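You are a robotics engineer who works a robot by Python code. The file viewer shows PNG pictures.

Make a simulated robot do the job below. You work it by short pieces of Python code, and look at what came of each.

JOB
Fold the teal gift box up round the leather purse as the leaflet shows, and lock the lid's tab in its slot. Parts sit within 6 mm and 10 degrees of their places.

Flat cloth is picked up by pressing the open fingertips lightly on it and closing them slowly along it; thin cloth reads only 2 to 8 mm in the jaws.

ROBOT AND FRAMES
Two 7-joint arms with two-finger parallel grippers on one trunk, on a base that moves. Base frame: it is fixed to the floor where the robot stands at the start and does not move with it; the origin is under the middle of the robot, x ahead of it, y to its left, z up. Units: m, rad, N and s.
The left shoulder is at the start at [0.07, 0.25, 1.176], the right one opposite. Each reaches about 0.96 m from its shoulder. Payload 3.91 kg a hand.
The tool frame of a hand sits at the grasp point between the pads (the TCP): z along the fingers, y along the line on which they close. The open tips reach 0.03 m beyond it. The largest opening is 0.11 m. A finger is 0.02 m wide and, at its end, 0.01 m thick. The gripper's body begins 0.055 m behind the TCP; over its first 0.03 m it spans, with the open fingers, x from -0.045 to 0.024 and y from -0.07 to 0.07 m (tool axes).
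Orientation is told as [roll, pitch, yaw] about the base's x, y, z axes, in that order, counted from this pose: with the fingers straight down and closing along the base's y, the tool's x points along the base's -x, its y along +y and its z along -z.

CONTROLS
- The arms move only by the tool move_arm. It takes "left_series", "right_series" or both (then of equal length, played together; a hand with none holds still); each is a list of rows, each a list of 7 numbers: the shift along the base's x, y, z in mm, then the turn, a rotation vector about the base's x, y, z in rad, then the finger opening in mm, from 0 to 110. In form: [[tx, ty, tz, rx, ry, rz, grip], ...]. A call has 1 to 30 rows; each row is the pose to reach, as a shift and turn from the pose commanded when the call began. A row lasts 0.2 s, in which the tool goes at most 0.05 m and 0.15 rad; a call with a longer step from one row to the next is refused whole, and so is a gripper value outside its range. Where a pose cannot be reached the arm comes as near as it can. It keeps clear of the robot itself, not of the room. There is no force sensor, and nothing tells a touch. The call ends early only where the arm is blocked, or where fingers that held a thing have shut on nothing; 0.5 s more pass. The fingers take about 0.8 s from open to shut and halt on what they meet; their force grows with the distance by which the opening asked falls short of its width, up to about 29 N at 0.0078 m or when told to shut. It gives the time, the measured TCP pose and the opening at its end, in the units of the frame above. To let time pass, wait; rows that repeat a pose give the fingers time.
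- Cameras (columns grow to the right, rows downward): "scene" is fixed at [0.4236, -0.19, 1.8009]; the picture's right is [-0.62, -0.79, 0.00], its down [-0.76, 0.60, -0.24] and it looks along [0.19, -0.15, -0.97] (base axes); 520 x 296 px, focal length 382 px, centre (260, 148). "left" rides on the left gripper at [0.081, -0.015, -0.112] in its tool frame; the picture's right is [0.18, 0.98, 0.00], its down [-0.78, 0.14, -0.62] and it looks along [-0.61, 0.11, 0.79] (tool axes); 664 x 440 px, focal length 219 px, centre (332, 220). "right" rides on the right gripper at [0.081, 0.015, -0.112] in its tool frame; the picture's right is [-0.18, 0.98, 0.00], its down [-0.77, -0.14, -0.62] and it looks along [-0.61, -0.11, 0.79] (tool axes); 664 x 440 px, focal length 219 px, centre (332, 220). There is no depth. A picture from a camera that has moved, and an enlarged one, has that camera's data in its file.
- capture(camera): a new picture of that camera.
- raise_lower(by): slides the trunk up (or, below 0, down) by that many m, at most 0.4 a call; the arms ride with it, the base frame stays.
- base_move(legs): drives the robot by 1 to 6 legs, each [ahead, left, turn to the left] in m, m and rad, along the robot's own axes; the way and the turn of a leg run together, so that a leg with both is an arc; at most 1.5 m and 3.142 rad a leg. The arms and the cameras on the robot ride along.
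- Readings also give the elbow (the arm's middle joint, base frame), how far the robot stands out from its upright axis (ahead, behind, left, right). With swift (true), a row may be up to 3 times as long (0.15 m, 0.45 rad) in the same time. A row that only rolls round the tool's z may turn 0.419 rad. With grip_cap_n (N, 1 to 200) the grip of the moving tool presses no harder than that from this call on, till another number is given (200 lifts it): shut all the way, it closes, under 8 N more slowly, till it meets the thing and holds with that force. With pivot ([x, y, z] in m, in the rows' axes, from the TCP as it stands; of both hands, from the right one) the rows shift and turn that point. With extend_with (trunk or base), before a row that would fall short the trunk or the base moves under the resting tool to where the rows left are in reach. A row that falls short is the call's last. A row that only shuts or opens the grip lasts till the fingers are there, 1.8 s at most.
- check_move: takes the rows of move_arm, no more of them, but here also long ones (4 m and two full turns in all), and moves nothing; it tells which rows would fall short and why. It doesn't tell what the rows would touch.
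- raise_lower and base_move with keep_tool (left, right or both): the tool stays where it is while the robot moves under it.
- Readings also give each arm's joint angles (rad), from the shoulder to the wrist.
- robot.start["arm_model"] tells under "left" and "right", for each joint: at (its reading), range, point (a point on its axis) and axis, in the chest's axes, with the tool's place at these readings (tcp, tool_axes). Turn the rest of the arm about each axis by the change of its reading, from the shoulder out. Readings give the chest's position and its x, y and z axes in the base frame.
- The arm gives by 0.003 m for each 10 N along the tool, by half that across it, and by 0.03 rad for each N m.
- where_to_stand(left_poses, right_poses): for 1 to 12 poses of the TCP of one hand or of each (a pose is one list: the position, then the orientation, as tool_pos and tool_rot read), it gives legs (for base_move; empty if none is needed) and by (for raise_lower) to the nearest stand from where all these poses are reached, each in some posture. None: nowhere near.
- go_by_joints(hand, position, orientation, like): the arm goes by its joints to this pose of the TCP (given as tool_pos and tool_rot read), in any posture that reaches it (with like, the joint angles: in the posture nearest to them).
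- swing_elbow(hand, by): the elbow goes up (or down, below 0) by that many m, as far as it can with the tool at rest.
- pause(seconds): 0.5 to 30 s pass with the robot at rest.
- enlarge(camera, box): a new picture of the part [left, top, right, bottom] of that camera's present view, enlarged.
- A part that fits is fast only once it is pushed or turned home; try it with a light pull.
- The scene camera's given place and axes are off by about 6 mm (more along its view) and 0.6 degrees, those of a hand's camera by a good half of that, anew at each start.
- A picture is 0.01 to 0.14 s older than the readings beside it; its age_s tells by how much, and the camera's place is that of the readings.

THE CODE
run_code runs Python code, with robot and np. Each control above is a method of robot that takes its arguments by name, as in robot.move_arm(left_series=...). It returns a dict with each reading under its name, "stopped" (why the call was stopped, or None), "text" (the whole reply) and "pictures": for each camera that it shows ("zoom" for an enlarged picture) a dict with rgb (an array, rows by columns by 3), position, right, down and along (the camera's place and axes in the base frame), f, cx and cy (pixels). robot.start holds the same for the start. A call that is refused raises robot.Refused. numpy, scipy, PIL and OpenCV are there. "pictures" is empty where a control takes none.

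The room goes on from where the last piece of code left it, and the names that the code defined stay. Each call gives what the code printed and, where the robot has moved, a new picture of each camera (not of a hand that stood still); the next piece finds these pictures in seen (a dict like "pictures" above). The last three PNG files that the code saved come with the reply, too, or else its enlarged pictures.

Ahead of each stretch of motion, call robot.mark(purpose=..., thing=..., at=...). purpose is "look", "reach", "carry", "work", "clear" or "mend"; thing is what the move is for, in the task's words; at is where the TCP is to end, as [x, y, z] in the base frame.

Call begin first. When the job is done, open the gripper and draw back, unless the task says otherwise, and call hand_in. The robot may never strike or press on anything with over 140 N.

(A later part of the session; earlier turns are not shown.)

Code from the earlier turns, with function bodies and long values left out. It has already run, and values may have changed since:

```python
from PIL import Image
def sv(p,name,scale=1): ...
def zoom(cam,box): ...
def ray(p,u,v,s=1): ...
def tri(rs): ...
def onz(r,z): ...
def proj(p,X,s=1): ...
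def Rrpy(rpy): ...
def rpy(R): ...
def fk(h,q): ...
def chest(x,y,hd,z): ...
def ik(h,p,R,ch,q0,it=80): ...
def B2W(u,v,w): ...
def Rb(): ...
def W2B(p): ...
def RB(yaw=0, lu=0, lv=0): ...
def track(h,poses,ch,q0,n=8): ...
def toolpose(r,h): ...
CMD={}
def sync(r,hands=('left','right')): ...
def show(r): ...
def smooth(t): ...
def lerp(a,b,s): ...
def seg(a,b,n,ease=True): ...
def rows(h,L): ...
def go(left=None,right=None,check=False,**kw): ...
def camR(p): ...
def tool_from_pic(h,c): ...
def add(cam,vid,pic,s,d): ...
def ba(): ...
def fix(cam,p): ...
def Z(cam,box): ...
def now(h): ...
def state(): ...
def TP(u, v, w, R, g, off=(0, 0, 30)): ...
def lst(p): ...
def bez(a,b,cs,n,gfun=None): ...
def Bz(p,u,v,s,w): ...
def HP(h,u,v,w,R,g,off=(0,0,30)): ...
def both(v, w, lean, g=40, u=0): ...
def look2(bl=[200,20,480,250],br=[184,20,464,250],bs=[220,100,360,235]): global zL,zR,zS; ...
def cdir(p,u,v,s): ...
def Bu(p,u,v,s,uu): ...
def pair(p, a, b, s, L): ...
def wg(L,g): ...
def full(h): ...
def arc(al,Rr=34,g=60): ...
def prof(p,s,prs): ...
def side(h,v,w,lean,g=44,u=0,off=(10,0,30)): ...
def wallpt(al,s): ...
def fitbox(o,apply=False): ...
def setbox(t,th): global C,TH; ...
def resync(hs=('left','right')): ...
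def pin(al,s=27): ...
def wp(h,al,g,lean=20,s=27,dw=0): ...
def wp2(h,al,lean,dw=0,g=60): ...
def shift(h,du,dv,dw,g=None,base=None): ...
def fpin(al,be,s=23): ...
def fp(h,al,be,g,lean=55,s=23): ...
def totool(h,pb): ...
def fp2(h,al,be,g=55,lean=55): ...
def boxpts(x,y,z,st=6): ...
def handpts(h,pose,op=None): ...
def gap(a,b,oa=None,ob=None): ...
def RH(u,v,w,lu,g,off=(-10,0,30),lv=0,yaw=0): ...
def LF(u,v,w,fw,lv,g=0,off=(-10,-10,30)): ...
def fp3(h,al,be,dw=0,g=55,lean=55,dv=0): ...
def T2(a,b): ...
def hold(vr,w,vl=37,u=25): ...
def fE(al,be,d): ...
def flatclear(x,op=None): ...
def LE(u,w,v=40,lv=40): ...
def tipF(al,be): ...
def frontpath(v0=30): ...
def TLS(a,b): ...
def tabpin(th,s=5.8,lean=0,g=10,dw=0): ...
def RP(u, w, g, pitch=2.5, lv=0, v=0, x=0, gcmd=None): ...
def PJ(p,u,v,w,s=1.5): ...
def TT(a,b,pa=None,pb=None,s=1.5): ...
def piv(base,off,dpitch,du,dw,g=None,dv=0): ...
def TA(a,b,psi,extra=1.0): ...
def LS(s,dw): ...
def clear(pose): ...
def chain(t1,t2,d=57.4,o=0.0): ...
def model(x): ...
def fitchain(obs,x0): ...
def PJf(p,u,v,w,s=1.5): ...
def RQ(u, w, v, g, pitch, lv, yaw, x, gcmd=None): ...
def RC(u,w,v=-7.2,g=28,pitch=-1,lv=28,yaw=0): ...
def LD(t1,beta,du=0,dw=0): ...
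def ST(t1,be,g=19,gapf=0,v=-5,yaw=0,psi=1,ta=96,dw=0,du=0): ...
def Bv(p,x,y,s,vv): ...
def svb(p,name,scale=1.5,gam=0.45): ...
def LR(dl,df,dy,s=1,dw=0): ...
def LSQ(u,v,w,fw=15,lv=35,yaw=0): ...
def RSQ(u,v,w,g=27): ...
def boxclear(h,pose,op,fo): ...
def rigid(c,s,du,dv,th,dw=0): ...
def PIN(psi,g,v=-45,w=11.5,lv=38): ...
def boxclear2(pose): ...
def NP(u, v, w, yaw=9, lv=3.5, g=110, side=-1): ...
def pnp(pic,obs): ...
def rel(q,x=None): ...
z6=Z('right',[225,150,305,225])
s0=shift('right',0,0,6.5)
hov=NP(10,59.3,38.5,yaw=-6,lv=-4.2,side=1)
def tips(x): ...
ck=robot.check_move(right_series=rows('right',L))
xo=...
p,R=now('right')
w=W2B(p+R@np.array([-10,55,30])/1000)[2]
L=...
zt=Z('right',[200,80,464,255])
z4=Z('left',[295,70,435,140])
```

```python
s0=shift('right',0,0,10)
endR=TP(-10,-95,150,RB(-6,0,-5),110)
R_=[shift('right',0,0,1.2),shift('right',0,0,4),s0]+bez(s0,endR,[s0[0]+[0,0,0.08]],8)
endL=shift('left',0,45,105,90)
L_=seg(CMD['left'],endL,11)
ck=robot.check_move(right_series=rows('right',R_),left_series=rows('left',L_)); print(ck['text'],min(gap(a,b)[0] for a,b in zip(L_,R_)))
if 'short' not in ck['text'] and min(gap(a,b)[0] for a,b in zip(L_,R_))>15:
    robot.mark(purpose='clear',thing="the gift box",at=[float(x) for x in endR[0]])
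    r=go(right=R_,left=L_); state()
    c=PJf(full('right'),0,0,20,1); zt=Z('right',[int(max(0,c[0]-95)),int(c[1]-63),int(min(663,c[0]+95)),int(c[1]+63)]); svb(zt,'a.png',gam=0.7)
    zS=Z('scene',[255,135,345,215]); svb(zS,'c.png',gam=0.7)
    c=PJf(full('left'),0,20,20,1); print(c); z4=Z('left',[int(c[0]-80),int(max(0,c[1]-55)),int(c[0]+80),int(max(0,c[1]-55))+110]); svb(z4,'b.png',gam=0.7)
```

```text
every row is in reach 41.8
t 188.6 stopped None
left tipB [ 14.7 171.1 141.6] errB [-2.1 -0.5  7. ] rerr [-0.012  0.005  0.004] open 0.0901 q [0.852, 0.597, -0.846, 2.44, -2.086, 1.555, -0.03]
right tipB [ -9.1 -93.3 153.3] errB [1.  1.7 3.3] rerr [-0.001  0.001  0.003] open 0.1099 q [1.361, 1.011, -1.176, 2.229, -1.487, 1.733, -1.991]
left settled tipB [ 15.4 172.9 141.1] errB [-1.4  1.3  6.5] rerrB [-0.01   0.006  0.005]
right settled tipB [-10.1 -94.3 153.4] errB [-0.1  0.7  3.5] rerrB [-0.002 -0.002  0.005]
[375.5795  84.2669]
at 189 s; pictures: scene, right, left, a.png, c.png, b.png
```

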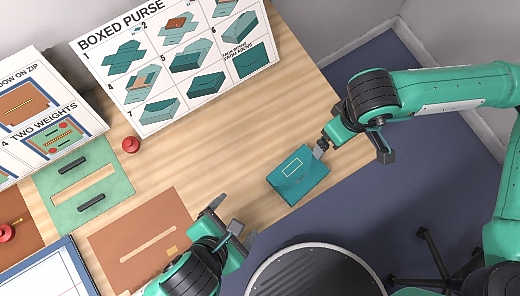

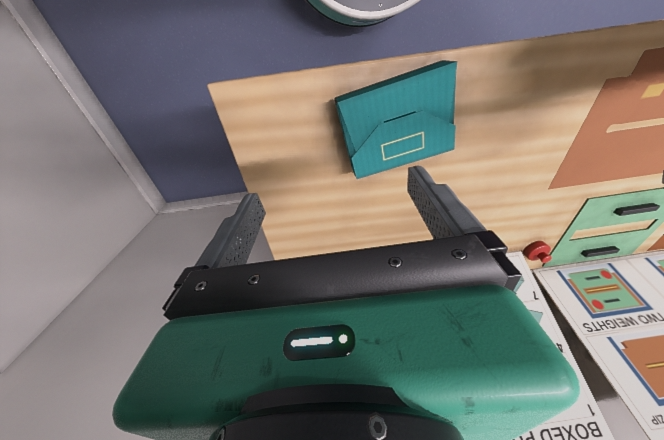

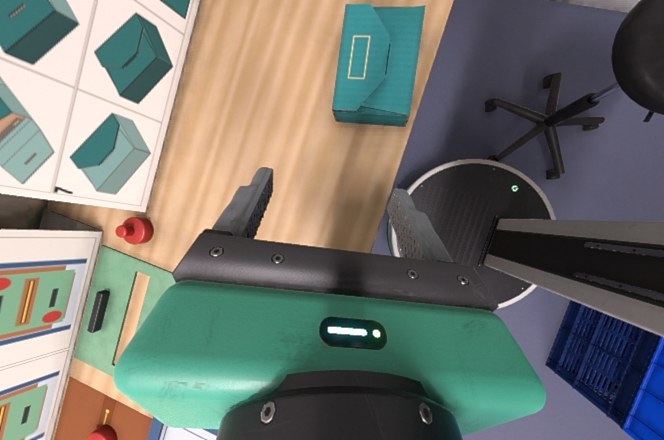

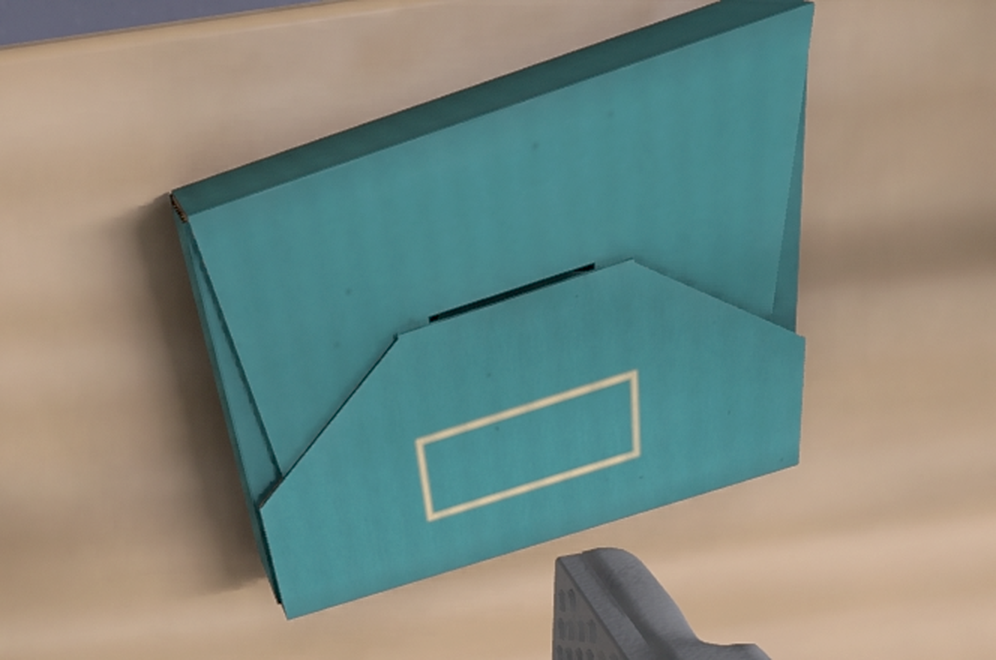

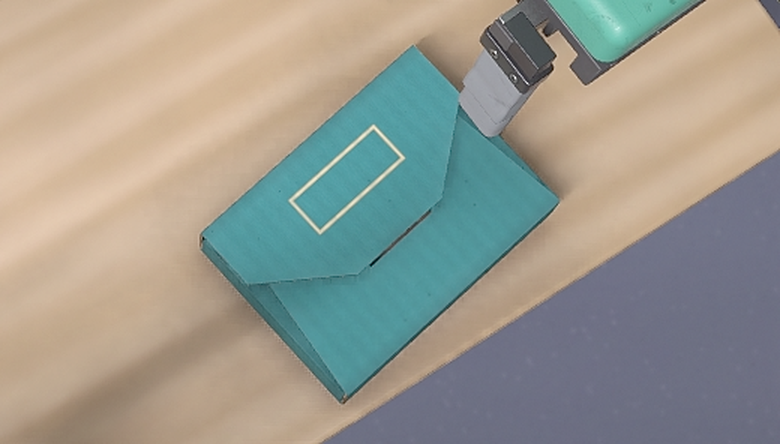

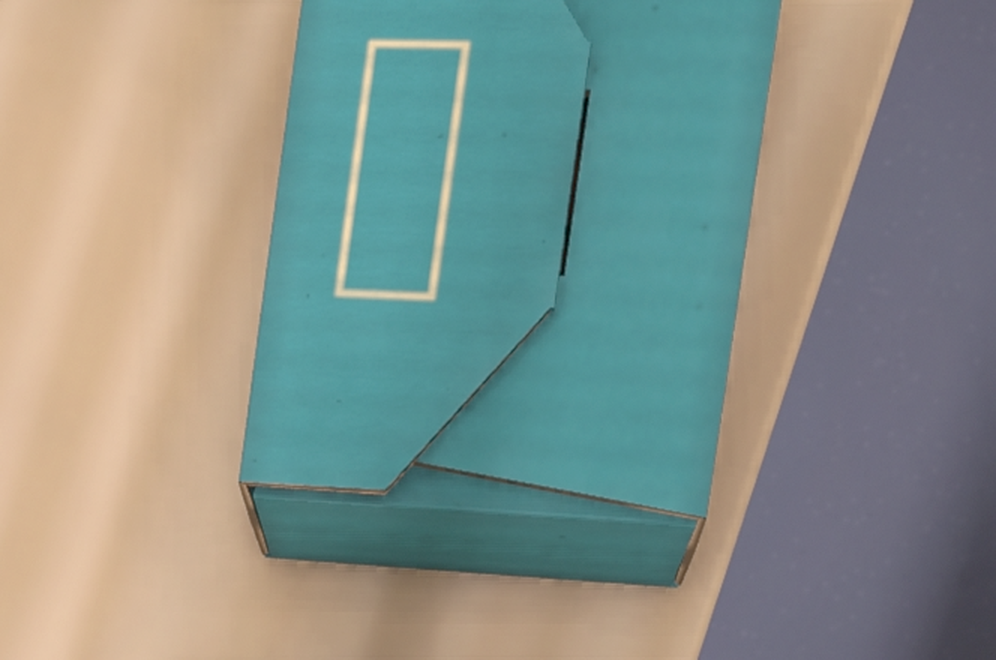

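```python
xo=pnp(zt,{'fbR':(172,191),'ftR':(187,217),'shR':(262,509),'shL':(805,337),'crR':(287,619),'crL':(799,464)})
print('right wall',rel(Bz(zt,236,428,1.5,31.4+xo[2])),'left wall',rel(Bz(zt,797,325,1.5,31.6+xo[2])))
print('left cam: crease',Bz(z4,500,511,1.5,31.2),'base',Bz(z4,500,574,1.5,0.4),'front top/base',Bz(z4,706,517,1.5,34.5),Bz(z4,683,585,1.5,0.7),'back top/base',Bz(z4,239,483,1.5,37.2),Bz(z4,265,555,1.5,0.7))
a=np.asarray(robot.start['pictures']['scene']['rgb']).astype(np.uint8); b=np.asarray(robot.capture(camera='scene')['pictures']['scene']['rgb']).astype(np.uint8)
Image.fromarray(np.vstack([a,b])).resize((936,1066),Image.LANCZOS).save('a.png')
```

```text
box offset [-1.56 -1.93  0.89  0.29] res [-0.9 -0.2  1.4  0.  -1.3 -0.3 -0.2  0.1  0.9  0.7 -0.  -0.3]
right wall [ -0.6 -64.5  31.4] left wall [16.5 64.9 31.6]
left cam: crease [-5.4 62.8 31.2] base [-6.8 62.9  0.4] front top/base [-45.8  62.6  34.5] [-47.4  62.3   0.7] back top/base [48.4 63.7 37.2] [47.9 62.9  0.7]
at 189 s; pictures: a.png
```

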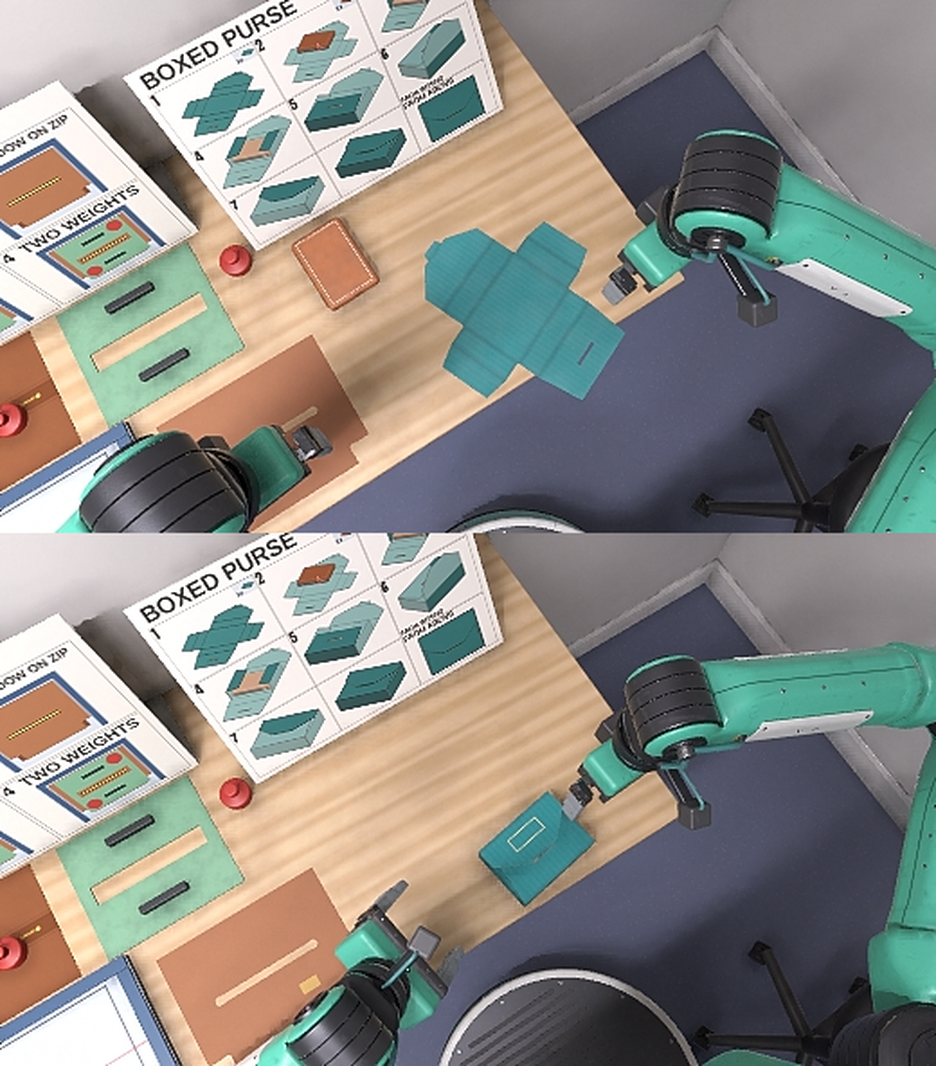

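Request:
hand_in()

```text
Handed in.
```

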